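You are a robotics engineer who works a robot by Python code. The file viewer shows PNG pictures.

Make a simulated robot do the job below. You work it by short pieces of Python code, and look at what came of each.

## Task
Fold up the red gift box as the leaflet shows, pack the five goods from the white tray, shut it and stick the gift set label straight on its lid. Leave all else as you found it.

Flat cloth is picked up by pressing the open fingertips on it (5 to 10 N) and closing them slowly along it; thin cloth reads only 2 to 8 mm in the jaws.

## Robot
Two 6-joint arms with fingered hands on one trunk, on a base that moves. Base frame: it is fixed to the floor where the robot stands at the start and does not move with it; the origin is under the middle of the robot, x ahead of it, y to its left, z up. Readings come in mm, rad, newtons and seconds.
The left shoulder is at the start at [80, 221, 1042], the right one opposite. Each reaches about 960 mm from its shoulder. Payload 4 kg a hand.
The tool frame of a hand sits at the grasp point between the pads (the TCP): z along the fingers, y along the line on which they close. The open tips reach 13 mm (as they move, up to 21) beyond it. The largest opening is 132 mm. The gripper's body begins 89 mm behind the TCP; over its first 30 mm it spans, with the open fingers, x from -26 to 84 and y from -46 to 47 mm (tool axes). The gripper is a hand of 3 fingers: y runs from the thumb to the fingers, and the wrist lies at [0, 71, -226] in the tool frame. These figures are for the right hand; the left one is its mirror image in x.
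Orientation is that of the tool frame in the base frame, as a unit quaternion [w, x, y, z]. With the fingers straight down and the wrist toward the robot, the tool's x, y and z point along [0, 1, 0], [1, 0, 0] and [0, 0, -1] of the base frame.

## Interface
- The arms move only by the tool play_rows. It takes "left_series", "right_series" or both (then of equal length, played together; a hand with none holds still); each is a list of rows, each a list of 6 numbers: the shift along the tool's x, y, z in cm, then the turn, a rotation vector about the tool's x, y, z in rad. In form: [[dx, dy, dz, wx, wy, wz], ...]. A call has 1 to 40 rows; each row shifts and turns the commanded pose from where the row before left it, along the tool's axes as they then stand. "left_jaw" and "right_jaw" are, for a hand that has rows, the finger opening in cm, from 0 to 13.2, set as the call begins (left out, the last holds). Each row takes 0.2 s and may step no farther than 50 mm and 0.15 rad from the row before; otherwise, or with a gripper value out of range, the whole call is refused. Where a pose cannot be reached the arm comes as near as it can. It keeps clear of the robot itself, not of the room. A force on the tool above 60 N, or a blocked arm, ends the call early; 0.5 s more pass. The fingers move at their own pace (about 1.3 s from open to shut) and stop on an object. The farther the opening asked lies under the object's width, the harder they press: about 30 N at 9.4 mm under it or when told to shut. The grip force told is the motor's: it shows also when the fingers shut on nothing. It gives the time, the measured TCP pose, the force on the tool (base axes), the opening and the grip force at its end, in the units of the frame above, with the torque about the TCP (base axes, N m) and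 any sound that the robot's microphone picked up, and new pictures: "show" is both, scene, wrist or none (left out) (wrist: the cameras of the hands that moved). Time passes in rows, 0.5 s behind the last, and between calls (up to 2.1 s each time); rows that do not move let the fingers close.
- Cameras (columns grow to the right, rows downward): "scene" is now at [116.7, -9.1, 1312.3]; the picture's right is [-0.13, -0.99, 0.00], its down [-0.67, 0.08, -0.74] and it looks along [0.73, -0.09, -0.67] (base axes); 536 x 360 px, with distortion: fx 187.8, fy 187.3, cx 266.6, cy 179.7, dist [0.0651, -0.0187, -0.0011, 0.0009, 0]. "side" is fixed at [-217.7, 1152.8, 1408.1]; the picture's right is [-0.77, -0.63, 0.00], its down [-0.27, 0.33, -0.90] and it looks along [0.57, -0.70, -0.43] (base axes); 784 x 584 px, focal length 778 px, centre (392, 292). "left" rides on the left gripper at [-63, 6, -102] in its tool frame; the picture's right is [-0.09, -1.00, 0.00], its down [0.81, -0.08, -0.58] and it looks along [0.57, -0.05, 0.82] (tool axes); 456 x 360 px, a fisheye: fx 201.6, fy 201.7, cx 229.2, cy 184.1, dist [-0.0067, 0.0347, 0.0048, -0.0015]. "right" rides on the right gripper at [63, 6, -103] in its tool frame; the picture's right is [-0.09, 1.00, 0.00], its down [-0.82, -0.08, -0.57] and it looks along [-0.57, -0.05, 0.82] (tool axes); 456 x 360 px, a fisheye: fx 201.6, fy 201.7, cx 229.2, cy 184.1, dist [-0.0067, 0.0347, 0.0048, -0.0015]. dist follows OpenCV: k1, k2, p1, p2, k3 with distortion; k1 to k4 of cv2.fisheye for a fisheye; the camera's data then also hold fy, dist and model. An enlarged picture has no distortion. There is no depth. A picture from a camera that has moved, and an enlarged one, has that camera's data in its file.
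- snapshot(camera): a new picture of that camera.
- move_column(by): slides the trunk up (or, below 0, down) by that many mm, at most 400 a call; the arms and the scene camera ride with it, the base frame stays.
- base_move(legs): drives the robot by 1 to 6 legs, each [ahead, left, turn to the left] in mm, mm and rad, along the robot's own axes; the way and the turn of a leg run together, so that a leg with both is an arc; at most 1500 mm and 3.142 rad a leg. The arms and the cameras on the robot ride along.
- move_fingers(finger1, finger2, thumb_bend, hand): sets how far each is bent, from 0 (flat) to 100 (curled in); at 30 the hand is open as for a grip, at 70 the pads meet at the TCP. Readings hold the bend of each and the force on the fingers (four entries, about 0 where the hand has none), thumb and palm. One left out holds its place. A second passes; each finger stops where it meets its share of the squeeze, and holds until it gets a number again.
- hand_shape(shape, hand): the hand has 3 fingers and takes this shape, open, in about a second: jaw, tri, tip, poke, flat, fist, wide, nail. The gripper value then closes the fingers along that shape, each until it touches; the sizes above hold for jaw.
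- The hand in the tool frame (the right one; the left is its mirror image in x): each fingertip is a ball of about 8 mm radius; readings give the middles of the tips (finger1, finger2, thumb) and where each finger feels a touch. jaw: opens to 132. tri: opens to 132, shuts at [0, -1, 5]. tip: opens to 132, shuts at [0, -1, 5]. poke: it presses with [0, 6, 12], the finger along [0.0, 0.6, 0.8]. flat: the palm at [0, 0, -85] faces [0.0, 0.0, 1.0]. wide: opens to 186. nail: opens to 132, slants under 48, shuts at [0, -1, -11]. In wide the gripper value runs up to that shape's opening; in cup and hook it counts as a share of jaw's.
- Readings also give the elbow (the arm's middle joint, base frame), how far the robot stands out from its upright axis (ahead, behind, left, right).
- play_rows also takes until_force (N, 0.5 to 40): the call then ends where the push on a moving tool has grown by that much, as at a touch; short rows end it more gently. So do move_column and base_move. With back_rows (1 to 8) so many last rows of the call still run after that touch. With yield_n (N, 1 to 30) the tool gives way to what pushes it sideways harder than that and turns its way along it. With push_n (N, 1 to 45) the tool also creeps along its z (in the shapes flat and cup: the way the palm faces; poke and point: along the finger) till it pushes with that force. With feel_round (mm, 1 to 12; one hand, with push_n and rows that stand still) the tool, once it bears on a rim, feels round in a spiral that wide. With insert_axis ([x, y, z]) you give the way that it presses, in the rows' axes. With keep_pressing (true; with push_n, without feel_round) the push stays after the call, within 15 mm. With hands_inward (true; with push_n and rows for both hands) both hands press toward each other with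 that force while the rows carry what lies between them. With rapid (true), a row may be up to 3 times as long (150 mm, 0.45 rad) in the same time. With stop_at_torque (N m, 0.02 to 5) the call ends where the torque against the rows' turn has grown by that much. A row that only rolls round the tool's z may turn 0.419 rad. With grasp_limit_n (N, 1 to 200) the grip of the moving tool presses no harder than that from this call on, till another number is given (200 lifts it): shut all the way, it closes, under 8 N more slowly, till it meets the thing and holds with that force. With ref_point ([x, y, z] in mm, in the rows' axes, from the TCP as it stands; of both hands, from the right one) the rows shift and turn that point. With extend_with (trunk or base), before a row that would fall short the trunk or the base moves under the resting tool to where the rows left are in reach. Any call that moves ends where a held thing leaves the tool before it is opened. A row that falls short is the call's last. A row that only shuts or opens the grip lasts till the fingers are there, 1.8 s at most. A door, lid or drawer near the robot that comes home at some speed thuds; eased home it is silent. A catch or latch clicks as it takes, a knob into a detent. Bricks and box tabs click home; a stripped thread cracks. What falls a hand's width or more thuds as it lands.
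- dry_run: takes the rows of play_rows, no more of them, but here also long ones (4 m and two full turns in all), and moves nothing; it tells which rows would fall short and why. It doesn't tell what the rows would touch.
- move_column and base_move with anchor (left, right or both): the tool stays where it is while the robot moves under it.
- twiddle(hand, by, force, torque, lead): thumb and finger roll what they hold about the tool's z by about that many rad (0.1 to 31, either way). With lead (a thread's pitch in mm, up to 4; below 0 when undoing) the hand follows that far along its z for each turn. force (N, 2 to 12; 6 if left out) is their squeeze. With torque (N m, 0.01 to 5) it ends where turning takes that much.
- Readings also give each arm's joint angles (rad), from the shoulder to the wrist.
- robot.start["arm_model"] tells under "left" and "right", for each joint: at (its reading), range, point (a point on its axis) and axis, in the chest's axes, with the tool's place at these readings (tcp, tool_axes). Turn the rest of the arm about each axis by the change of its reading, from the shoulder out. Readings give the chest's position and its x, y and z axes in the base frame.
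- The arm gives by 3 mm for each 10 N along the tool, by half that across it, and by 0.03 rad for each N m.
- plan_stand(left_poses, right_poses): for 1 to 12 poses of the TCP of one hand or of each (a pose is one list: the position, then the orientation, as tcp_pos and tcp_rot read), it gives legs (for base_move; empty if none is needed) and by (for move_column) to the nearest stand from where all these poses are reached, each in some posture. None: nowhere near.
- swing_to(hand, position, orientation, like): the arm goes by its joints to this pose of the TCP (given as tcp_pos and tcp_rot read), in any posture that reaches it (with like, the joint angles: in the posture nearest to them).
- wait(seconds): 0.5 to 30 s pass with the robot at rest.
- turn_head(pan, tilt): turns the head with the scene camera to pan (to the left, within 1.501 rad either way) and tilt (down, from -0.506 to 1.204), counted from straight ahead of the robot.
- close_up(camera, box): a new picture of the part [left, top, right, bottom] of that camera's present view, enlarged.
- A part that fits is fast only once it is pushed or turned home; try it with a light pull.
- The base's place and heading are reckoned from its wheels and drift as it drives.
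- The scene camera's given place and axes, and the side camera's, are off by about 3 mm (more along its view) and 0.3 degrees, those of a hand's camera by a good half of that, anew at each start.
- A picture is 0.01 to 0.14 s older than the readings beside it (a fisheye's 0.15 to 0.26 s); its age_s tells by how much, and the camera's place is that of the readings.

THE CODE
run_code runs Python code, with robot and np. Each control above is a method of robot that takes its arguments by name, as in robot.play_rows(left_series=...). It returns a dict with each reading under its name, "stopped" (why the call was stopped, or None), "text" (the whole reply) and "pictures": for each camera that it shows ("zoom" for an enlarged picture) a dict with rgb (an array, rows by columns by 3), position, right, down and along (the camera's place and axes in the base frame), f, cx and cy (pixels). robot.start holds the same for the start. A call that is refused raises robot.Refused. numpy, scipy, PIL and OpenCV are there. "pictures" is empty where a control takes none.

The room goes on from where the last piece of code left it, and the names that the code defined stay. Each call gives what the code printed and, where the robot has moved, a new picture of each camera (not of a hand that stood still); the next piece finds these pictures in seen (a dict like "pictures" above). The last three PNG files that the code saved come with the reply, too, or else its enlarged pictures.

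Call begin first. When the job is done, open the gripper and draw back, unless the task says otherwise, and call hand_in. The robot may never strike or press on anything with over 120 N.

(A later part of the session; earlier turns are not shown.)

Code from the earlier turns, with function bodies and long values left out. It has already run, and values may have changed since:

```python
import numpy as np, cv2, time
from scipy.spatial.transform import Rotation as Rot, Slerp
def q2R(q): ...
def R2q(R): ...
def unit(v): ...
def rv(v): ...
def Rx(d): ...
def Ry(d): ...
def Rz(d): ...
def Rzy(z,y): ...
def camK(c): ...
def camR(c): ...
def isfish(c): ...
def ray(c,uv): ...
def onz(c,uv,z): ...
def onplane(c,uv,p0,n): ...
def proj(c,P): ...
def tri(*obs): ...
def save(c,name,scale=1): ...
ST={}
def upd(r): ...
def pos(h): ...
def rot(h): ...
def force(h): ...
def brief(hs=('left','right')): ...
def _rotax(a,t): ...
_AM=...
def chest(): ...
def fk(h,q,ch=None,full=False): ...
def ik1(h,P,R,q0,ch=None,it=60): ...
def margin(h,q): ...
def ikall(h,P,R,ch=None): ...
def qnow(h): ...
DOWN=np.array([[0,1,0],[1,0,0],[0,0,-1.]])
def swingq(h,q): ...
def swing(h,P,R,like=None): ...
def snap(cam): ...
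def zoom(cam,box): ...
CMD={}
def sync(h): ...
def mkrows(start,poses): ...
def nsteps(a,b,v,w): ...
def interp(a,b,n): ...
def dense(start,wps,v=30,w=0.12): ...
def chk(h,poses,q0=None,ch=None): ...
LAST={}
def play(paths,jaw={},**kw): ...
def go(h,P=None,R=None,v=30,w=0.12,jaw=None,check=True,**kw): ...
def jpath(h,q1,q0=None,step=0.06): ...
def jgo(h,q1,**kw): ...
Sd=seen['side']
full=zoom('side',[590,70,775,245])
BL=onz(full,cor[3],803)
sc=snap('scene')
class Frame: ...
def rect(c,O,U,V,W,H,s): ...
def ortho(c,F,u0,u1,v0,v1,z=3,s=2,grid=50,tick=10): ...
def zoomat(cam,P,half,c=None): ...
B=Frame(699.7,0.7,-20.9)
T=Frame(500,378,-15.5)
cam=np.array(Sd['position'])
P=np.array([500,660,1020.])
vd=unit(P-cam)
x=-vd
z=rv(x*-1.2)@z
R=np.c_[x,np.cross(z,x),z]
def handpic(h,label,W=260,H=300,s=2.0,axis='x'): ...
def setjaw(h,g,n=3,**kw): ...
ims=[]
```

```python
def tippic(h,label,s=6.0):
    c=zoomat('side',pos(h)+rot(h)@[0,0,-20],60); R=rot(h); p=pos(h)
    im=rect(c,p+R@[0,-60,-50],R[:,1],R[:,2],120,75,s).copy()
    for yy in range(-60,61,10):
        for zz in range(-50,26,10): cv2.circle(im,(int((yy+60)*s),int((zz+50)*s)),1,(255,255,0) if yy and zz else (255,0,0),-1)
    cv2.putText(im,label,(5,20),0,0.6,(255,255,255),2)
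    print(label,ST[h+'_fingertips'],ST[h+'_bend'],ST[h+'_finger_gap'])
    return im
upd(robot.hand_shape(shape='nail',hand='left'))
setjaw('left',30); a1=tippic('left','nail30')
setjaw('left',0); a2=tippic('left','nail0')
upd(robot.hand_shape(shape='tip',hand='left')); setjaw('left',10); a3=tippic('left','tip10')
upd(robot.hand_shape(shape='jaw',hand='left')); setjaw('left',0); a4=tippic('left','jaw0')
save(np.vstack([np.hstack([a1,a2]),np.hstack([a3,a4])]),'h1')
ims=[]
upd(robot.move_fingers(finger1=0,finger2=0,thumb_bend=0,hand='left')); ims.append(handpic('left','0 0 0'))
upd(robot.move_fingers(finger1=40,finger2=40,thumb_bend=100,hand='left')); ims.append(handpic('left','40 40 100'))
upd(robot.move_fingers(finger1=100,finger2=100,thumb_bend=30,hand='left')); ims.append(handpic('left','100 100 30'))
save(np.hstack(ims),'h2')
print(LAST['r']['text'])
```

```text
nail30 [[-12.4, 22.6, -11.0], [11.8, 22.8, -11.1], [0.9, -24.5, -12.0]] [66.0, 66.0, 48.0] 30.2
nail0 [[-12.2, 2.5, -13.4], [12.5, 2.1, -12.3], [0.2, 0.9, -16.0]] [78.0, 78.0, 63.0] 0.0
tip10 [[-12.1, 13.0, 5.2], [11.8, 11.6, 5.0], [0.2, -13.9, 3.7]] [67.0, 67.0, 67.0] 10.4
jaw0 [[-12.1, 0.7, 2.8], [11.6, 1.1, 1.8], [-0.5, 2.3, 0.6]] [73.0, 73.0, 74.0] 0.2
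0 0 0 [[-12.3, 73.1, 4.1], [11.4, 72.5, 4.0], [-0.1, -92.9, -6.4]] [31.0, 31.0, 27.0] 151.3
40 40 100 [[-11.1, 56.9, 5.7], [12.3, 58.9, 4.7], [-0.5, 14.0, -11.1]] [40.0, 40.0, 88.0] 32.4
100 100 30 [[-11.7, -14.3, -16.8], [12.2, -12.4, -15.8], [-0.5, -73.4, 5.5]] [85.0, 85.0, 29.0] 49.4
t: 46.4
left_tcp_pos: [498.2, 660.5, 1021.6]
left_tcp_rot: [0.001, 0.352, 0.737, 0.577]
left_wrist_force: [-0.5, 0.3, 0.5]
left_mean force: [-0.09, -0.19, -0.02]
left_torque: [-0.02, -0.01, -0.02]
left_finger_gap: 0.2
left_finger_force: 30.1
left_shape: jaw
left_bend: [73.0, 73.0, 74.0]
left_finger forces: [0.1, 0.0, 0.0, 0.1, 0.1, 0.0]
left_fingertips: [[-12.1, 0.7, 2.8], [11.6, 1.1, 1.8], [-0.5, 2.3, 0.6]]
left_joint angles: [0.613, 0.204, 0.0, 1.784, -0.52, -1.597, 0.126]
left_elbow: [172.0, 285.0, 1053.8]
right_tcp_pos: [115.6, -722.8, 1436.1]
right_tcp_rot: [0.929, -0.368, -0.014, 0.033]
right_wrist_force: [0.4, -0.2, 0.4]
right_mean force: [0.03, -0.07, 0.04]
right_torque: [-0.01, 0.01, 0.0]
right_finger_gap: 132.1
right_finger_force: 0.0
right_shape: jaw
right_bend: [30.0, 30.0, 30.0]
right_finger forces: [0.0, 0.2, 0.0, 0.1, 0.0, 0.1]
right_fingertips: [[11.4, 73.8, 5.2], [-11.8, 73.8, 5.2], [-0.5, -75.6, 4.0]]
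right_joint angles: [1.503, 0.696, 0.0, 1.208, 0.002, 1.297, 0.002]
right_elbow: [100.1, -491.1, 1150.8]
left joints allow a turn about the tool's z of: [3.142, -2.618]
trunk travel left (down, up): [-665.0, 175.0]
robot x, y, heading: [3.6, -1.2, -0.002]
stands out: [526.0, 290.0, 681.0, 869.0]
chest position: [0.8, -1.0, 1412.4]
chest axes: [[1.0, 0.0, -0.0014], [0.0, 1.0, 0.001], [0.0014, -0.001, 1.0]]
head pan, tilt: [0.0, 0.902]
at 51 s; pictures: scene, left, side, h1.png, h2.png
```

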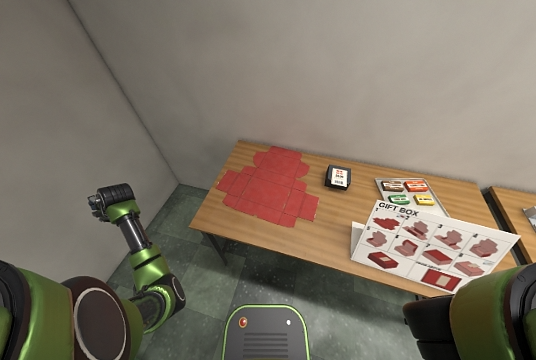

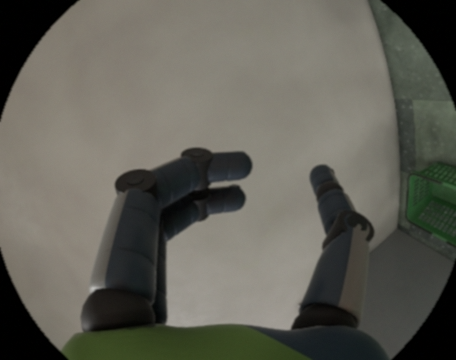

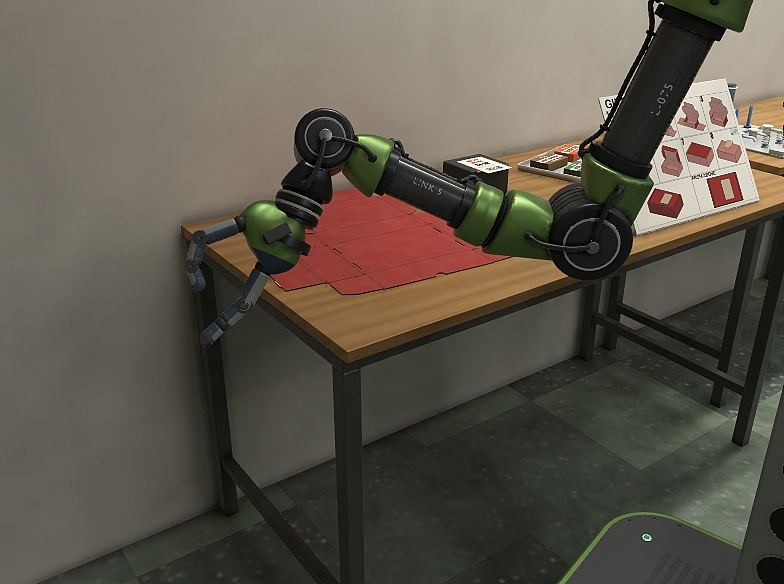

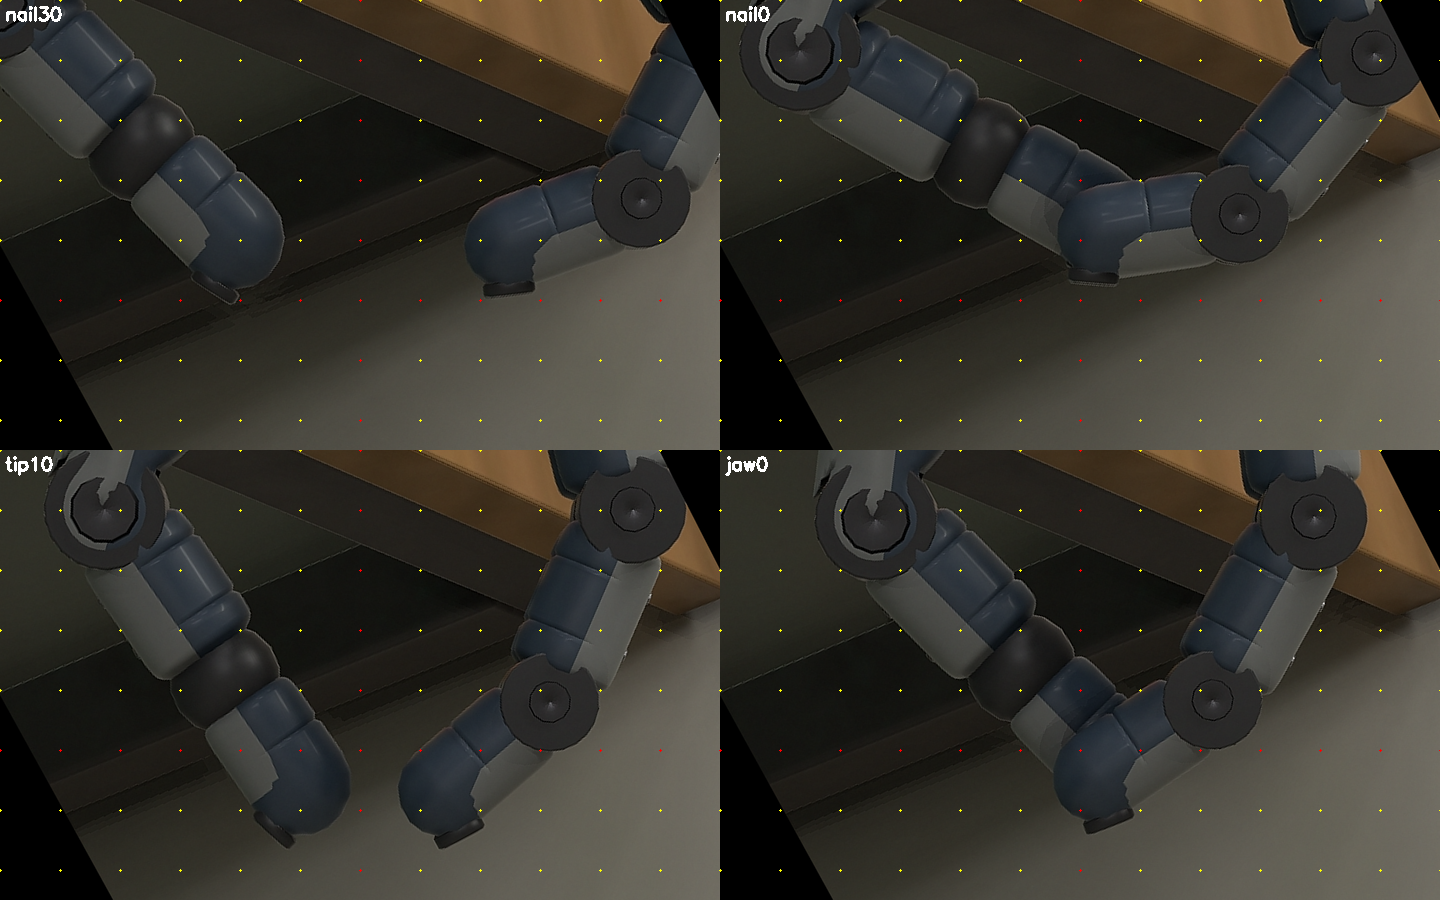

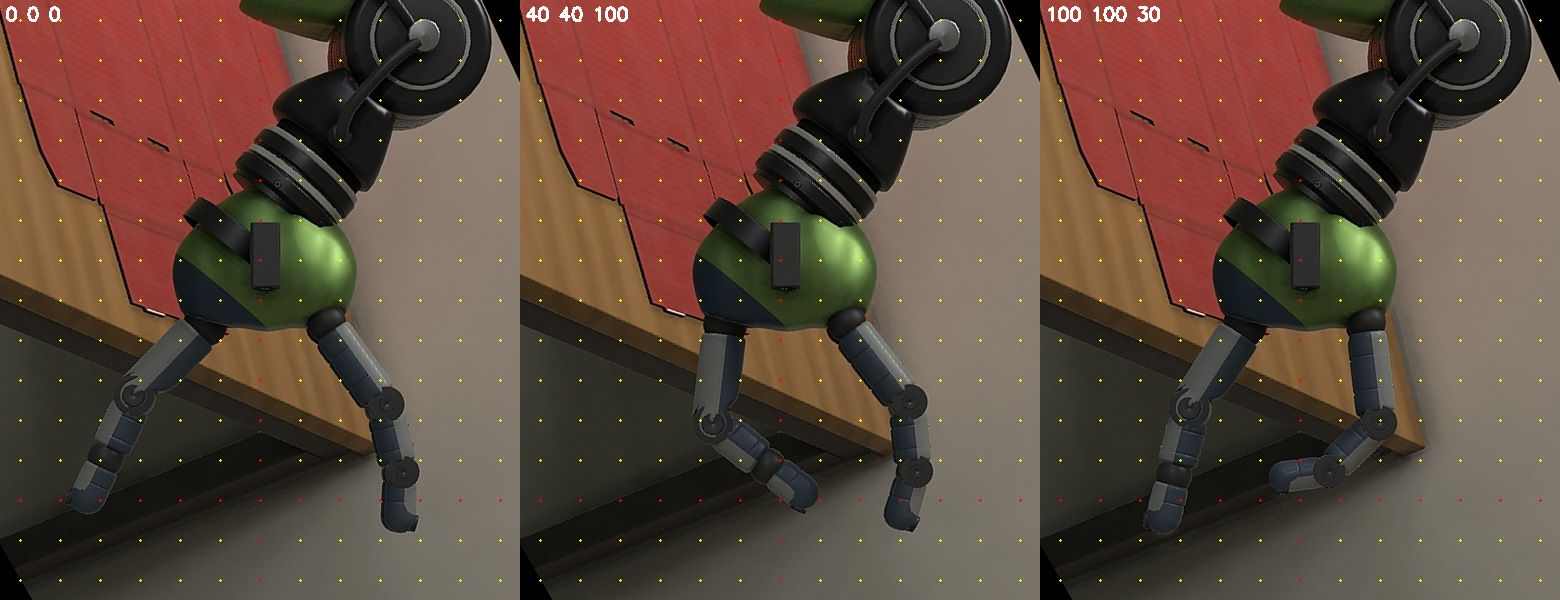

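```python
lib = r'''
def _prep(h):
    m=_AM[h]; ch=(np.zeros(3),np.eye(3)); P,R,pts,axs=fk(h,np.zeros(7),ch,True)
    return dict(P=P,R=R,pts=pts,axs=axs,w=R.T@(pts[5]-P))
_Z={h:_prep(h) for h in('left','right')}
def _ang(ax,a,b):
    a=a-ax*(a@ax); b=b-ax*(b@ax); return np.arctan2(ax@np.cross(a,b),a@b)
def aik(h,P,R,ch=None):
    """all closed-form solutions (unclipped) -> list of q ; None if out of reach"""
    Z=_Z[h]; cp,cR=ch if ch is not None else chest(); pts,axs=Z['pts'],Z['axs']
    Rl=cR.T@R; W=cR.T@(np.array(P,float)-cp)+Rl@Z['w']
    S=pts[1]; f0=np.cross(axs[1],axs[0]); f0=f0*np.sign(f0[0])
    q=np.zeros(7); q[0]=_ang(axs[0],f0,W-S); R0=_rotax(axs[0],q[0]); W0=R0.T@(W-S)
    a=pts[3]-S; b=pts[5]-pts[3]; n=axs[3]; a=a-n*(a@n); b=b-n*(b@n); la,lb=np.linalg.norm(a),np.linalg.norm(b); d=np.linalg.norm(W0)
    c=(d*d-la*la-lb*lb)/(2*la*lb)
    if abs(c)>1: return []
    q[3]=np.arccos(c)-_ang(n,a,b); R3=_rotax(n,q[3]); q[1]=_ang(axs[1],a+R3@b,W0)
    Ra=R0@_rotax(axs[1],q[1])@R3; Rw=Ra.T@Rl@Z['R'].T
    a4,a5,a6=axs[4],axs[5],axs[6]; t=Rw@a6; out=[]
    off=_ang(a5,a4*np.sign(a4@a6),a6); th=np.arccos(np.clip(t@a4*np.sign(a4@a6),-1,1))
    for s in(1,-1):
        qq=q.copy(); qq[5]=s*th-off; R5=_rotax(a5,qq[5]); qq[4]=_ang(a4,R5@a6,t); R45=_rotax(a4,qq[4])@R5
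        qq[6]=_ang(a6,a5,R45.T@Rw@a5); out.append(qq)
    return out
def best(h,P,R,ch=None):
    s=aik(h,P,R,ch)
    if not s: return -9,None
    ms=[margin(h,q) for q in s]; i=int(np.argmax(ms)); return ms[i],s[i]
'''
open('lib6.py','w').write(lib); exec(lib)
for h in('left','right'):
    print(qnow(h),aik(h,*fk(h,qnow(h))))
# reach map, right hand, robot frame; roll = azimuth of tool y (deg, 0 = ahead, 90 = left)
for D,zc_ in[(450,1400),(450,1550),(550,1400),(550,1500)]:
    ch=(np.array([0,0,zc_]),np.eye(3)); print('D',D,'z',zc_)
    for name,zt in[('down',[0,0,-1]),('fwd30',[.5,0,-.87]),('fwd60',[.87,0,-.5]),('back25',[-.42,0,-.9]),('in45',[0,.7,-.7]),('out30',[0,-.5,-.87]),('in80',[0,.98,-.17])]:
        zt=unit(zt); ax=np.cross([0,0,-1.],zt); Rt=rv(unit(ax)*np.arccos(-zt[2])) if np.linalg.norm(ax)>1e-6 else np.eye(3)
        print('%7s'%name,' '.join('%5.1f'%best('right',[D,-50,830],Rt@Rz(a)@DOWN,ch)[0] for a in range(0,360,30)))
```

```text
[ 0.613  0.204  0.     1.784 -0.52  -1.597  0.126] [array([ 0.613,  0.204,  0.   ,  1.784,  2.622,  1.597, -3.016]), array([ 0.613,  0.204,  0.   ,  1.784, -0.52 , -1.597,  0.126])]
[1.503 0.696 0.    1.208 0.002 1.297 0.002] [array([1.503, 0.696, 0.   , 1.208, 0.002, 1.297, 0.002]), array([ 1.503,  0.696,  0.   ,  1.208, -3.14 , -1.297, -3.14 ])]
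D 450 z 1400
   down  -0.3  -0.4  -0.3  -0.1   0.2   0.6   0.4  -0.0   0.6   0.5   0.1  -0.1
  fwd30   0.1  -0.0   0.0   0.2   0.5   0.7   0.7   0.2   0.6   0.6   0.6   0.3
  fwd60   0.7   0.5   0.4   0.4   0.5   0.7   0.8   0.8   0.7   0.7   0.7   0.6
 back25  -0.5  -0.5  -0.4  -0.2   0.1   0.3   0.3  -0.0   0.4   0.2  -0.1  -0.3
   in45  -0.2  -0.2   0.0   0.3   0.6   0.7   0.5   0.9   0.7   0.3   0.1  -0.1
  out30  -0.4  -0.5  -0.4  -0.2   0.1   0.3   0.5   0.2   0.4   0.3   0.1  -0.2
   in80  -0.2  -0.0   0.2   0.5   0.8   0.9   1.0   0.7   0.3  -0.0  -9.0  -0.2
D 450 z 1550
   down   0.1   0.1   0.2   0.3   0.6   0.9   0.6   0.0   0.9   0.8   0.5   0.3
  fwd30   0.5   0.4   0.4   0.5   0.7   1.0   1.0   0.9   0.9   1.0   1.0   0.7
  fwd60   1.0   0.9   0.7   0.6   0.5   0.5   0.6   0.6   0.7   0.5   0.9   0.9
 back25  -9.0  -9.0  -9.0  -9.0   0.5   0.7   0.3   0.1   0.8   0.6  -9.0  -9.0
   in45   0.3   0.3   0.5   0.8   1.1   0.4   0.9   1.0   0.7   0.4  -9.0  -9.0
  out30  -9.0  -9.0  -9.0  -9.0  -9.0   0.6   0.8   0.3   0.3   0.8   0.5   0.4
   in80  -9.0  -9.0  -9.0   0.4   0.6   0.3  -9.0  -9.0  -9.0  -9.0  -9.0  -9.0
D 550 z 1400
   down  -0.2  -0.2  -0.1   0.1   0.4   0.7   0.3   0.1   0.7   0.5   0.2  -0.1
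  fwd30   0.1   0.1   0.1   0.3   0.6   0.9   0.9  -0.0   0.8   0.9   0.6   0.3
  fwd60   0.7   0.6   0.5   0.6   0.7   0.9   0.8   0.7   0.7   0.9   0.9   0.8
 back25  -9.0  -9.0  -9.0   0.1   0.3   0.5   0.2   0.1   0.5   0.3   0.2  -9.0
   in45  -0.1  -0.1   0.1   0.4   0.7   0.6   0.5   1.0   0.7   0.4   0.1  -0.1
  out30  -0.1  -9.0  -9.0   0.0   0.2   0.5   0.5   0.1   0.5   0.4   0.2  -0.0
   in80  -9.0  -9.0   0.3   0.6   0.8   0.9   0.9   0.6  -9.0  -9.0  -9.0  -9.0
D 550 z 1500
   down  -9.0  -9.0   0.3   0.4   0.6   0.9   0.4   0.2   0.9   0.7   0.4   0.3
  fwd30   0.4   0.4   0.4   0.5   0.8   1.1   1.1   0.1   1.1   1.1   0.8   0.6
  fwd60   1.0   0.8   0.7   0.7   0.7   0.8   0.4   0.5   0.4   1.1   1.1   1.1
 back25  -9.0  -9.0  -9.0  -9.0  -9.0   0.6   0.2   0.2   0.5  -9.0  -9.0  -9.0
   in45  -9.0  -9.0   0.5   0.7   1.0   0.5   0.8   0.9   0.6  -9.0  -9.0  -9.0
  out30  -9.0  -9.0  -9.0  -9.0  -9.0   0.4   0.7   0.2   0.5   0.8   0.5  -9.0
   in80  -9.0  -9.0  -9.0  -9.0   0.2  -9.0  -9.0  -9.0  -9.0  -9.0  -9.0  -9.0
at 51 s; pictures: none, as the robot has not moved
```

```python
sc=seen['scene']; sd=seen['side']
p,e=tri((sc,(288,322)),(sd,(647,538))); print(p,e)
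print(onz(sc,np.array([(267,304),(225,330),(311,330),(236,309),(300,309)]),p[2]))
print('leg',T.l(onplane(sd,(333,400),T.O,T.V)),T.l(onplane(sd,(363,400),T.O,T.V)),T.l(onplane(sd,(347,366),T.O,T.V)),T.l(onplane(sd,(500,335),T.O,T.V)))
print(T.w([370,-350,0]), T.l(B.O), T.l(BL), T.l(onz(full,(78,467),802)), T.l(onz(full,(290,555),802)))
```

```text
[ 150.957 -125.097  263.648] [0.8, 0.8]
[[ 236.899   -2.235  263.648]
 [ 116.67   238.429  263.648]
 [ 117.462 -253.438  263.648]
 [ 212.691  186.052  263.648]
 [ 213.273 -202.338  263.648]]
leg [-33.432  -0.    -75.865] [ 22.831  -0.    -97.337] [ -5.763  -0.    -23.112] [320.558   0.    -71.014]
[ 63.851 114.99  800.   ] [310.21  293.266   0.   ] [763.866  63.934   3.   ] [772.374 254.239   2.   ] [757.96   60.574   2.   ]
at 51 s; pictures: none, as the robot has not moved
```

```python
upd(robot.hand_shape(shape='jaw',hand='left'))
r=upd(robot.move_column(by=60))
x0,y0,h0=ST['robot x, y, heading']; tgt=T.w([340,-330,0]); hd=np.radians(-15.5)
d=np.array([tgt[0]-x0,tgt[1]-y0,0]); legs=[[0,0,float(hd-h0)],[float(d@T.V),float(-d@T.U),0]]; print(legs)
r=upd(robot.base_move(legs=legs)); print(r['stopped'],ST['robot x, y, heading'],tgt,ST['chest position'],ST['chest axes'])
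sync('left');sync('right'); brief()
```

```text
[[0, 0, -0.26852603405912107], [47.00936476388543, 158.06579774195654, 0]]
None [88.1, 145.4, -0.266] [ 91.141 138.554 800.   ] [89.1, 139.3, 1472.7] [[0.9638, -0.2667, -0.0011], [0.2667, 0.9638, 0.0018], [0.0006, -0.0021, 1.0]]
left p [ 743.9  644.4 1082.6] z [ 0.62  0.71 -0.33] y [ 0.52 -0.06  0.85] F [ 0.2  0.3 -0.6] gap 130.6 gf 0.0 q [ 0.61  0.2   0.    1.78 -0.52 -1.59  0.13]
right p [   5.9 -585.  1495.8] z [0.13 0.67 0.73] y [ 0.14  0.71 -0.68] F [-0.4 -0.4 -0.3] gap 132.1 gf 0.1 q [1.5  0.7  0.   1.21 0.   1.3  0.  ]
at 56 s; pictures: scene, right, left, side
```

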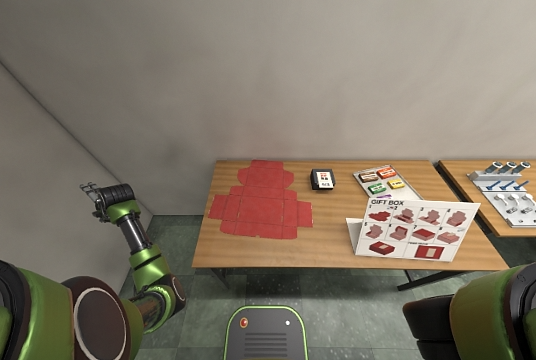

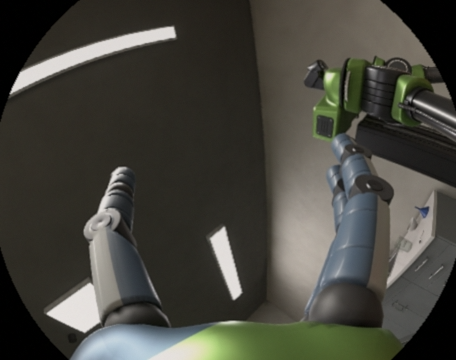

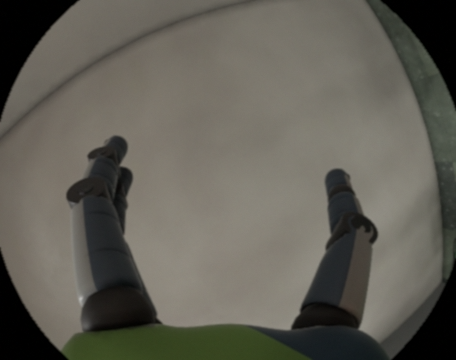

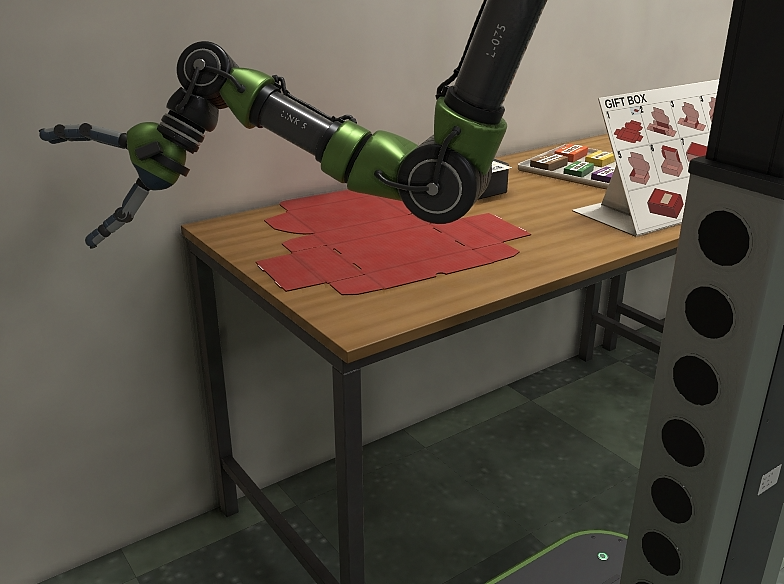

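```python
lib = r'''
def RL(z,y,F=None): return (F or T).M@Rzy(z,y)
def azv(a): a=np.radians(a); return np.array([-np.sin(a),np.cos(a),0.])
def ori(az,tilt=0,taz=0,F=None):
    """tool y towards azimuth az (0 ahead, 90 left), tool z tilted by tilt deg towards azimuth taz"""
    R=Rzy([0,0,-1],azv(az)); ax=np.cross([0,0,-1.],azv(taz))
    return (F or T).M@rv(ax*np.radians(tilt))@R
def spheres(h,q,ch=None):
    P,R,pts,axs=fk(h,q,ch,True); s=1 if h=='right' else -1; L=[]
    for a,b,r,n in[(pts[1],pts[3],62,6),(pts[3],pts[4],58,3),(pts[4],pts[5],42,6)]:
        for t in np.linspace(0,1,n): L.append(np.r_[a+(b-a)*t,r])
    L.append(np.r_[pts[5],55])
    for p,r in[([0,45,-195],38),([0,20,-165],38),([0,0,-118],46),([s*65,5,-118],24),([-s*35,5,-118],22)]: L.append(np.r_[P+R@p,r])
    return np.array(L)
OBS=[([750,40,0],[1200,270,60]),([750,100,0],[1200,230,275])]
def clear(h,q,qo=None,ch=None):
    S=spheres(h,q,ch); o='left' if h=='right' else 'right'; So=spheres(o,qnow(o) if qo is None else qo,ch)
    d=(np.linalg.norm(S[:,None,:3]-So[None,:,:3],axis=2)-S[:,None,3]-So[None,:,3]).min()
    L=T.l(S[:,:3]); dt=1e3
    for lo,hi in [([0,0,-70],[1400,675,0]),([-500,680,-500],[2000,900,2000])]+OBS:
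        dd=np.linalg.norm(L-np.clip(L,lo,hi),axis=1)-S[:,3]; dt=min(dt,dd.min())
    return d,dt
def chk2(h,ps,q0=None):
    e,mm,j,qs=chk(h,ps,q0); c=np.array([clear(h,q) for q in qs]).min(0)
    return dict(e=round(e,3),m=round(mm,2),jump=round(float(j),2),arm=round(c[0]),room=round(c[1]),q=qs[-1].round(2))
def go(h,P=None,R=None,v=30,w=0.12,jaw=None,check=True,**kw):
    wps=P if (isinstance(P,list) and isinstance(P[0],tuple)) else [(CMD[h][0] if P is None else P,R)]
    ps=dense(CMD[h],wps,v,w)
    if check:
        c=chk2(h,ps)
        if c['e']>0.01 or c['jump']>0.6 or c['arm']<0 or c['room']<0: raise Exception('bad path %s'%c)
    return play({h:ps},{} if jaw is None else {h:jaw},**kw)
def mainq(h,P,R,ch=None):
    s=aik(h,P,R,ch); return s[int(np.argmin([abs(q[4]) for q in s]))]
def bl(hs=('left','right'),F=None):
    F=F or T
    if isinstance(hs,str): hs=[hs]
    for h in hs:
        R=F.M.T@rot(h); f=ST.get(h+'_mean force') if LAST.get('r') and h+'_mean force' in LAST['r'] else None
        print(h,'p',F.l(pos(h)).round(1),'cmd',F.l(CMD[h][0]).round(1),'z',R[:,2].round(2),'y',R[:,1].round(2),'F',(np.array(f if f is not None else force(h))@F.M).round(1),'gap',ST[h+'_finger_gap'],'gf',ST[h+'_finger_force'],'ff',ST[h+'_finger forces'],'m',round(margin(h,qnow(h)),2))
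'''
open('lib7.py','w').write(lib); exec(lib)
qr=mainq('right',T.w([500,130,200]),ori(150)); ql=mainq('left',T.w([160,130,200]),ori(210)); print(qr,ql)
for h,q in(('right',qr),('left',ql)):
    ps=jpath(h,q); print(len(ps),chk2(h,ps)); print(T.l(np.array([p for p,_ in ps])[::5]).round())
    print(robot.dry_run(**{h+'_series':mkrows(CMD[h],ps[1::2])})['text'])
```

```text
[-0.289 -0.052  0.     2.118 -0.488 -1.547 -2.45 ] [-0.231 -0.066  0.     2.129 -0.453 -1.522 -2.492]
41 {'e': 0.0, 'm': 0.41, 'jump': 0.07, 'arm': 318, 'room': 42, 'q': array([-0.29, -0.05,  0.  ,  2.12, -0.49, -1.55, -2.45])}
[[1069. -191.  698.]
 [1081.  -26.  695.]
 [1053.  139.  657.]
 [ 981.  279.  586.]
 [ 872.  370.  491.]
 [ 746.  393.  387.]
 [ 630.  348.  294.]
 [ 544.  250.  228.]
 [ 500.  130.  200.]]
right hand would fall short: row 10 (row 10: the arm can't take that pose from this posture; short by 45.0 mm and 0.122 rad; another posture of the arm reaches the last pose; with extend_with the robot looks for a place from which the rows are in reach)
right fingertips at the last pose, as now bent (base frame): [[452.0, -102.0, 994.0], [470.0, -86.0, 995.0], [561.0, -204.0, 1000.0]]
33 {'e': 0.0, 'm': 0.42, 'jump': 0.08, 'arm': 318, 'room': 255, 'q': array([-0.23, -0.07,  0.  ,  2.13, -0.45, -1.52, -2.49])}
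[[-305.  176.  282.]
 [-212.  233.  266.]
 [-111.  259.  247.]
 [ -16.  255.  229.]
 [  63.  227.  213.]
 [ 119.  186.  203.]
 [ 152.  144.  199.]]
every row is in reach
left fingertips at the last pose, as now bent (base frame): [[516.0, 179.0, 993.0], [524.0, 156.0, 994.0], [661.0, 216.0, 994.0]]
at 56 s; pictures: scene, side
```

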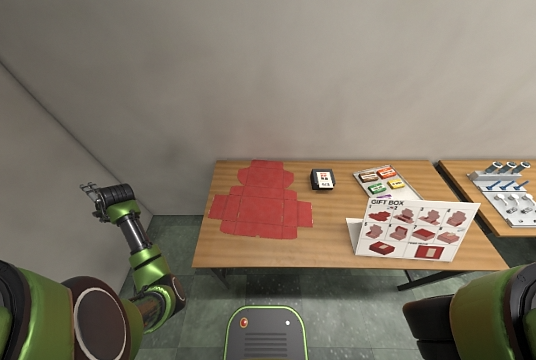

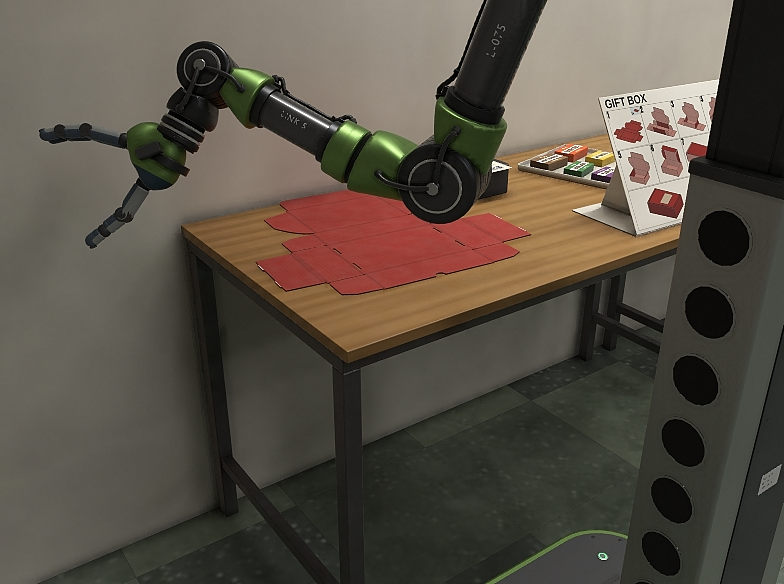

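```python
jgo('left',ql)
q1=np.array([0.0,0.7,0,1.6,0,1.0,0]); q2=np.array([0.0,0.4,0,1.8,0,-1.2,0])
for q in(q1,q2,qr):
    ps=jpath('right',q); c=chk2('right',ps); print(len(ps),c)
    d=robot.dry_run(right_series=mkrows(CMD['right'],ps[:40]))['text']; print(d[:200])
    if c['room']<60 or c['arm']<60 or 'short' in d: break
    play({'right':ps})
brief(); bl()
```

```text
22 {'e': 0.0, 'm': 0.42, 'jump': 0.07, 'arm': 251, 'room': 108, 'q': array([-0. ,  0.7,  0. ,  1.6, -0. ,  1. ,  0. ])}
every row is in reach
right fingertips at the last pose, as now bent (base frame): [[469.0, -183.0, 1559.0], [463.0, -207.0, 1559.0], [561.0, -221.0, 1671.0]]
22 {'e': 0.0, 'm': 0.77, 'jump': 0.1, 'arm': 250, 'room': 166, 'q': array([-0. ,  0.4,  0. ,  1.8, -0. , -1.2,  0. ])}
every row is in reach
right fingertips at the last pose, as now bent (base frame): [[795.0, -271.0, 1345.0], [788.0, -294.0, 1345.0], [809.0, -287.0, 1197.0]]
28 {'e': 0.0, 'm': 0.45, 'jump': 0.09, 'arm': 157, 'room': 170, 'q': array([-0.29, -0.05,  0.  ,  2.12, -0.49, -1.55, -2.45])}
every row is in reach
right fingertips at the last pose, as now bent (base frame): [[436.0, -93.0, 993.0], [453.0, -76.0, 993.0], [549.0, -191.0, 994.0]]
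left p [584.8 191.3 998.3] z [-0.  0. -1.] y [-0.97 -0.25 -0.  ] F [ 0.6  0.3 -0.1] gap 130.6 gf 0.3 q [-0.24 -0.07  0.    2.13 -0.46 -1.52 -2.49]
right p [ 498.7 -138.  1000.3] z [-0.01 -0.   -1.  ] y [-0.7   0.71  0.  ] F [0.6 0.1 0. ] gap 132.1 gf 0.2 q [-0.29 -0.04  0.    2.11 -0.49 -1.55 -2.45]
left p [157.2 131.6 198.3] cmd [159.8 130.  200. ] z [-0. -0. -1.] y [ 0.5  -0.86 -0.  ] F [-0.4  0.5 -0.1] gap 130.6 gf 0.3 ff [0.0, 0.0, 0.0, 0.0, 0.0, 0.1] m 0.43
right p [497.6 136.6 200.3] cmd [497.4 131.3 198.7] z [ 0. -0. -1.] y [-0.5  -0.87  0.  ] F [-0.3  0.6  0. ] gap 132.1 gf 0.2 ff [0.1, 0.0, 0.0, 0.1, 0.0, 0.1] m 0.45
at 80 s; pictures: scene, right, left, side
```

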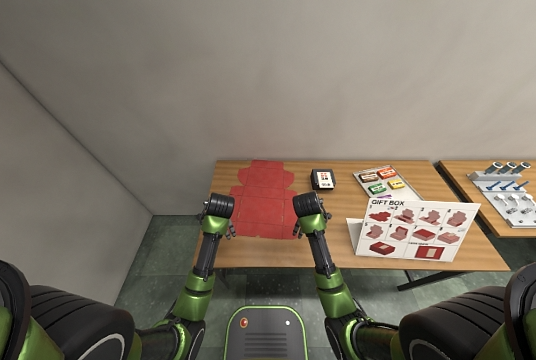

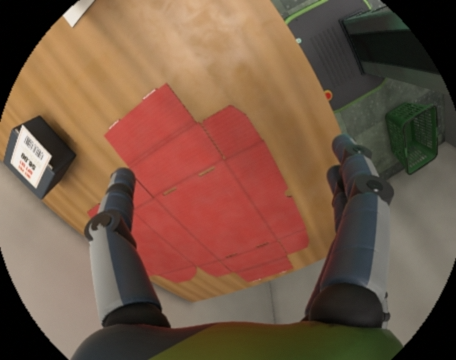

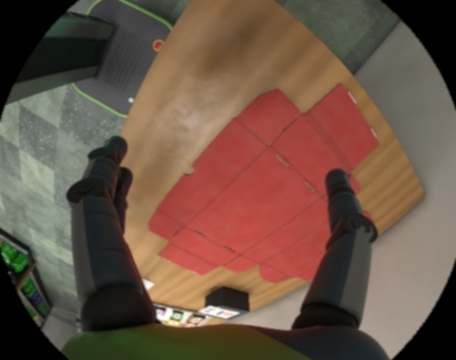

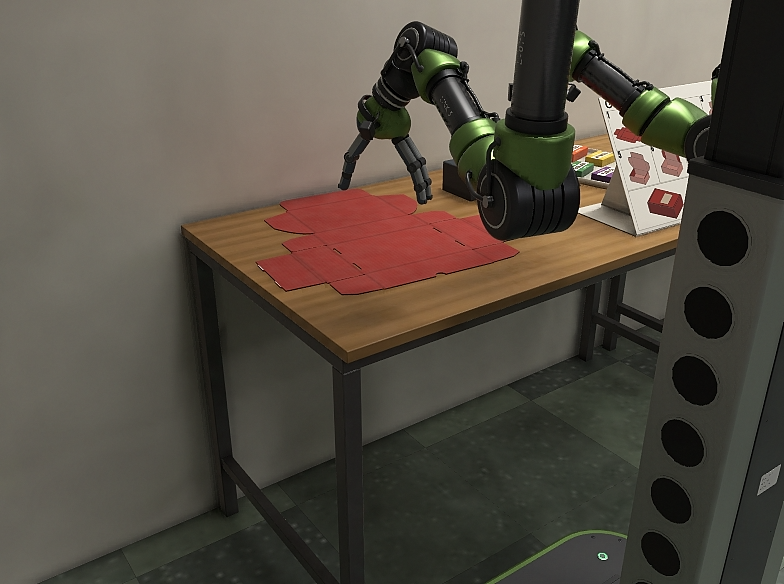

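```python
lib = r'''
def free(h):
    if np.linalg.norm(force(h))<1.6: sync(h)
def mv(h,p=None,R=None,F=None,fix=True,**kw):
    """move in free air to local point(s); resyncs first"""
    F=F or T; free(h)
    if isinstance(p,list) and isinstance(p[0],tuple): wps=[(F.w(a),b) for a,b in p]
    else: wps=[(CMD[h][0] if p is None else F.w(p),R)]
    return go(h,wps,**kw)
def rel(h,d,F=None,**kw):
    F=F or T; return go(h,CMD[h][0]+F.d(d),None,**kw)
def tips(h,F=None):
    return (F or T).l(pos(h)+np.array(ST[h+'_fingertips'])@rot(h).T)
def setjaw(h,g,n=3,**kw):
    return play({h:[CMD[h]]*n},{h:g},**kw)
def hold(h,n=3,**kw): return play({h:[CMD[h]]*n},**kw)
'''
open('lib8.py','w').write(lib); exec(lib)
for h,p,az in(('right',[590,70,0],150),('left',[70,70,0],210)):
    mv(h,[p[0],p[1],120],ori(az),jaw=20); mv(h,[p[0],p[1],35],ori(az)); bl(h)
    r=rel(h,[0,0,-35],v=2,until_force=3); bl(h); print(tips(h))
    hold(h); bl(h); print(tips(h)); print(r['text'][:300])
    rel(h,[0,0,40]); bl(h)
```

```text
right p [591.8  69.1  35.1] cmd [590.  70.  35.] z [-0.01 -0.   -1.  ] y [-0.5  -0.87  0.  ] F [-1.1 -0.3  0.3] gap 19.3 gf 0.1 ff [0.1, 0.0, 0.1, 0.1, 0.1, 0.0] m 0.52
stopped: stopped in row 14 (right hand): the force on the tool changed by as much as was asked; the commanded pose now lies on the row's line, as far along as the tool got
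right p [590.5  70.7  14.1] cmd [590.5  70.7  14.1] z [-0.01 -0.   -1.  ] y [-0.5  -0.87  0.  ] F [-0.2  0.1  0.1] gap 21.3 gf 0.1 ff [0.1, 0.1, 0.0, 0.1, 0.0, 0.0] m 0.55
[[592.53   49.124   8.796]
 [571.173  61.73    8.943]
 [599.993  87.916  10.323]]
right p [590.3  69.   14.4] cmd [590.5  70.7  14.1] z [-0.01  0.   -1.  ] y [-0.5  -0.87  0.  ] F [-0.2  0.4  0.3] gap 20.8 gf 0.1 ff [0.0, 0.1, 0.1, 0.0, 0.8, 0.0] m 0.55
[[592.381  47.437   9.036]
 [571.024  60.043   9.211]
 [599.844  86.224  10.675]]
t: 86.0
left_tcp_pos: [585.1, 191.0, 998.3]
left_tcp_rot: [-0.001, 0.791, -0.611, -0.001]
left_wrist_force: [-0.2, 0.0, 0.5]
left_torque: [-0.02, -0.01, 0.02]
left_finger_gap: 130.6
left_finger_force: 0.1
left_shape: jaw
left_bend: [30.0, 30.0, 30.0]
left_finger forces: [0.0, 0.0, 0.0, 0.0, 0.1, 0.1
right p [591.2  70.4  52.6] cmd [590.5  70.7  54.1] z [-0.01  0.   -1.  ] y [-0.5  -0.87  0.  ] F [-0.2  0.  -0.2] gap 21.3 gf 0.0 ff [0.0, 0.0, 0.1, 0.0, 0.1, 0.0] m 0.5
left p [71.3 72.2 36.4] cmd [70. 70. 35.] z [-0. -0. -1.] y [ 0.5  -0.86 -0.  ] F [-0.1 -1.7 -0.1] gap 20.1 gf 0.1 ff [0.0, 0.0, 0.0, 0.0, 0.0, 0.0] m 0.47
stopped: stopped in row 14 (left hand): the force on the tool changed by as much as was asked; the commanded pose now lies on the row's line, as far along as the tool got
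left p [71.3 69.4 14.9] cmd [71.3 69.4 14.9] z [-0. -0. -1.] y [ 0.5  -0.87 -0.  ] F [-1.  -0.4  1.4] gap 20.9 gf 0.0 ff [0.1, 0.8, 0.0, 0.0, 0.4, 0.0] m 0.5
[[68.151 47.934  9.532]
 [90.714 60.058  9.959]
 [62.365 85.712 10.905]]
left p [70.6 69.7 15.1] cmd [71.3 69.4 14.9] z [-0.  0. -1.] y [ 0.5  -0.86 -0.  ] F [-0.1 -0.1  1.7] gap 19.4 gf 0.1 ff [0.0, 0.1, 0.0, 0.1, 1.4, 0.0] m 0.51
[[67.574 48.287  9.689]
 [90.117 60.446 10.157]
 [61.727 86.054 11.129]]
t: 95.3
left_tcp_pos: [547.8, 290.8, 814.9]
left_tcp_rot: [-0.001, 0.791, -0.612, -0.001]
left_wrist_force: [-0.1, 1.1, 1.4]
left_torque: [-0.01, -0.01, 0.03]
left_finger_gap: 20.9
left_finger_force: 0.0
left_shape: jaw
left_bend: [64.0, 64.0, 64.0]
left_finger forces: [0.1, 0.8, 0.0, 0.0, 0.4, 0.0]
left p [70.4 69.7 56.1] cmd [71.3 69.4 54.9] z [-0. -0. -1.] y [ 0.5  -0.86 -0.  ] F [ 0.  -0.4 -0.2] gap 19.3 gf 0.1 ff [0.0, 0.0, 0.1, 0.0, 0.1, 0.0] m 0.44
at 97 s; pictures: scene, right, left, side
```

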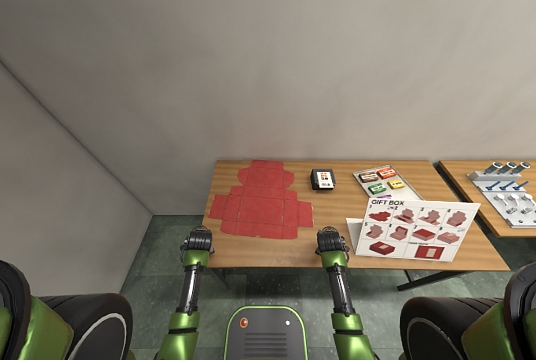

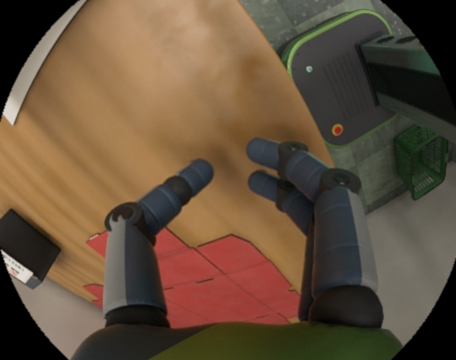

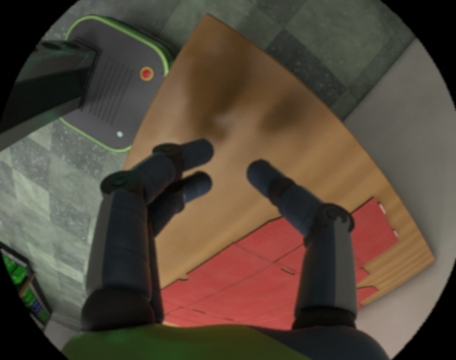

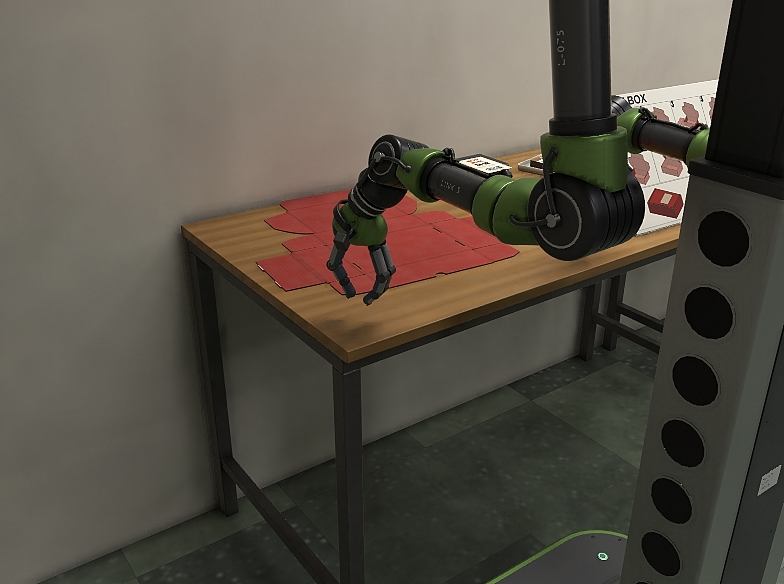

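```python
lib = r'''
def free(h):
    if np.linalg.norm(force(h))<2.0:
        p,R=CMD[h]; d=pos(h)-p; k=0.3 if np.linalg.norm(d)<4 else 0.8
        e=Rot.from_matrix(R.T@rot(h)).as_rotvec()
        CMD[h]=(p+k*d,R@rv(e*k))
ANG=dict(F=0,K=0,eFL=0,eFR=0,eKL=0,eKR=0,SL=0,SR=0,tL=0,tR=0,iL=0,iR=0,lid=0,fL=0,fR=0,tuck=0)
def _H(p,ax,deg):
    R=rv(unit(ax)*np.radians(deg)); M=np.eye(4); M[:3,:3]=R; M[:3,3]=np.array(p)-R@np.array(p,float); return M
ZH=1.5
def panels(A=None,zf=3.0):
    a=dict(ANG); a.update(A or {}); out={}
    def add(n,M,poly):
        P=np.array([[x,y,zf,1] for x,y in poly]); out[n]=((P@M.T)[:,:3],M)
    I=np.eye(4); add('base',I,[(-126,-82),(126,-82),(126,82),(-126,82)])
    for n,s in(('F',-1),('K',1)):
        M=_H([0,s*82,ZH],[s,0,0],a[n]); add(n,M,[(-123,s*82),(123,s*82),(123,s*158),(-123,s*158)])
        for m,t in(('L',-1),('R',1)):
            Me=M@_H([t*123,0,ZH],[0,-t,0],a['e'+n+m]); add('e'+n+m,Me,[(t*123,s*85),(t*198,s*85),(t*201,s*88),(t*201,s*141),(t*175,s*152),(t*123,s*156)])
    Ml=out['K'][1]@_H([0,158,ZH],[1,0,0],a['lid']); add('lid',Ml,[(-115.5,158),(115.5,158),(115.5,318),(-115.5,318)])
    add('tuck',Ml@_H([0,318,ZH],[1,0,0],a['tuck']),[(-110,318),(110,318),(110,370),(105,381),(92,387),(-92,387),(-105,381),(-110,370)])
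    for m,t in(('L',-1),('R',1)):
        add('f'+m,Ml@_H([t*115.5,0,ZH],[0,-t,0],a['f'+m]),[(t*115.5,160),(t*133,164),(t*150,176),(t*166,197),(t*181,226),(t*181,287),(t*115.5,308)])
        M=_H([t*126,0,ZH],[0,-t,0],a['S'+m]); add('S'+m,M,[(t*126,-82),(t*202,-82),(t*202,82),(t*126,82)])
        M=M@_H([t*202,0,ZH],[0,-t,0],a['t'+m]); add('t'+m,M,[(t*202,-79),(t*209,-79),(t*209,79),(t*202,79)])
        M=M@_H([t*209,0,ZH],[0,-t,0],a['i'+m]); add('i'+m,M,[(t*209,-78.5),(t*282,-76),(t*282,-58),(t*286,-56),(t*286,-30),(t*282,-28),(t*282,28),(t*286,30),(t*286,56),(t*282,58),(t*282,76),(t*209,78.5)])
        for s in(-1,1): add('slot%s%d'%(m,s),I,[(t*117.5,s*26),(t*122,s*26),(t*122,s*60),(t*117.5,s*60)])
    return out
SIDEOFF=np.zeros(3)
def fixc(c):
    if abs(c['position'][1]-1152.8)<0.5 and abs(c['position'][0]+217.7)<0.5:
        c=dict(c); c['position']=np.array(c['position'])+SIDEOFF
    return c
def over(c,A=None,F=None,s=1.5,col=(0,255,255),zf=3.0,only=None):
    F=F or B; c=fixc(c); im=cv2.resize(np.ascontiguousarray(c['rgb']).astype('uint8'),None,fx=s,fy=s,interpolation=cv2.INTER_CUBIC)
    for n,(P,M) in panels(A,zf).items():
        if only and n not in only: continue
        Q=np.vstack([np.linspace(P[i],P[(i+1)%len(P)],6) for i in range(len(P))])
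        uv=(proj(c,F.w(Q))+0.5)*s-0.5
        if np.abs(uv).max()<1e4: cv2.polylines(im,[np.round(uv*16).astype('int32')],True,col,1,cv2.LINE_AA,4)
    return im
def oover(c,u0,u1,v0,v1,s=2,A=None,z=3):
    im=ortho(fixc(c),B,u0,u1,v0,v1,z=z,s=s)
    for n,(P,M) in panels(A).items():
        uv=np.c_[(P[:,0]-u0)*s,(v1-P[:,1])*s]; cv2.polylines(im,[np.round(uv*16).astype('int32')],True,(255,255,255),1,cv2.LINE_AA,4)
    return im
def setB(u,v,deg):
    p=T.w([u,v,0]); B.set(p[0],p[1],T.deg+deg)
def nudgeB(du,dv,dd=0):
    p=B.w([du,dv,0]); B.set(p[0],p[1],B.deg+dd)
def showB(): print('B in T',T.l(B.O).round(1),round(B.deg-T.deg,1))
'''
open('lib9.py','w').write(lib); exec(lib)
mv('right',[560,200,190],ori(165),jaw=132); mv('left',[80,200,190],ori(195),jaw=132)
cr=snap('right'); cl=snap('left')
save(oover(cr,-300,300,-180,200,2.2),'o1'); save(oover(cl,-300,300,-180,200,2.2),'o2')
ch_=zoomat('scene',B.w([0,100,0]),420); save(oover(ch_,-300,300,-180,400,2),'o3')
showB()
```

```text
B in T [310.2 293.3   0. ] -5.4
at 101 s; pictures: scene, right, left, side, o1.png, o2.png, o3.png
```

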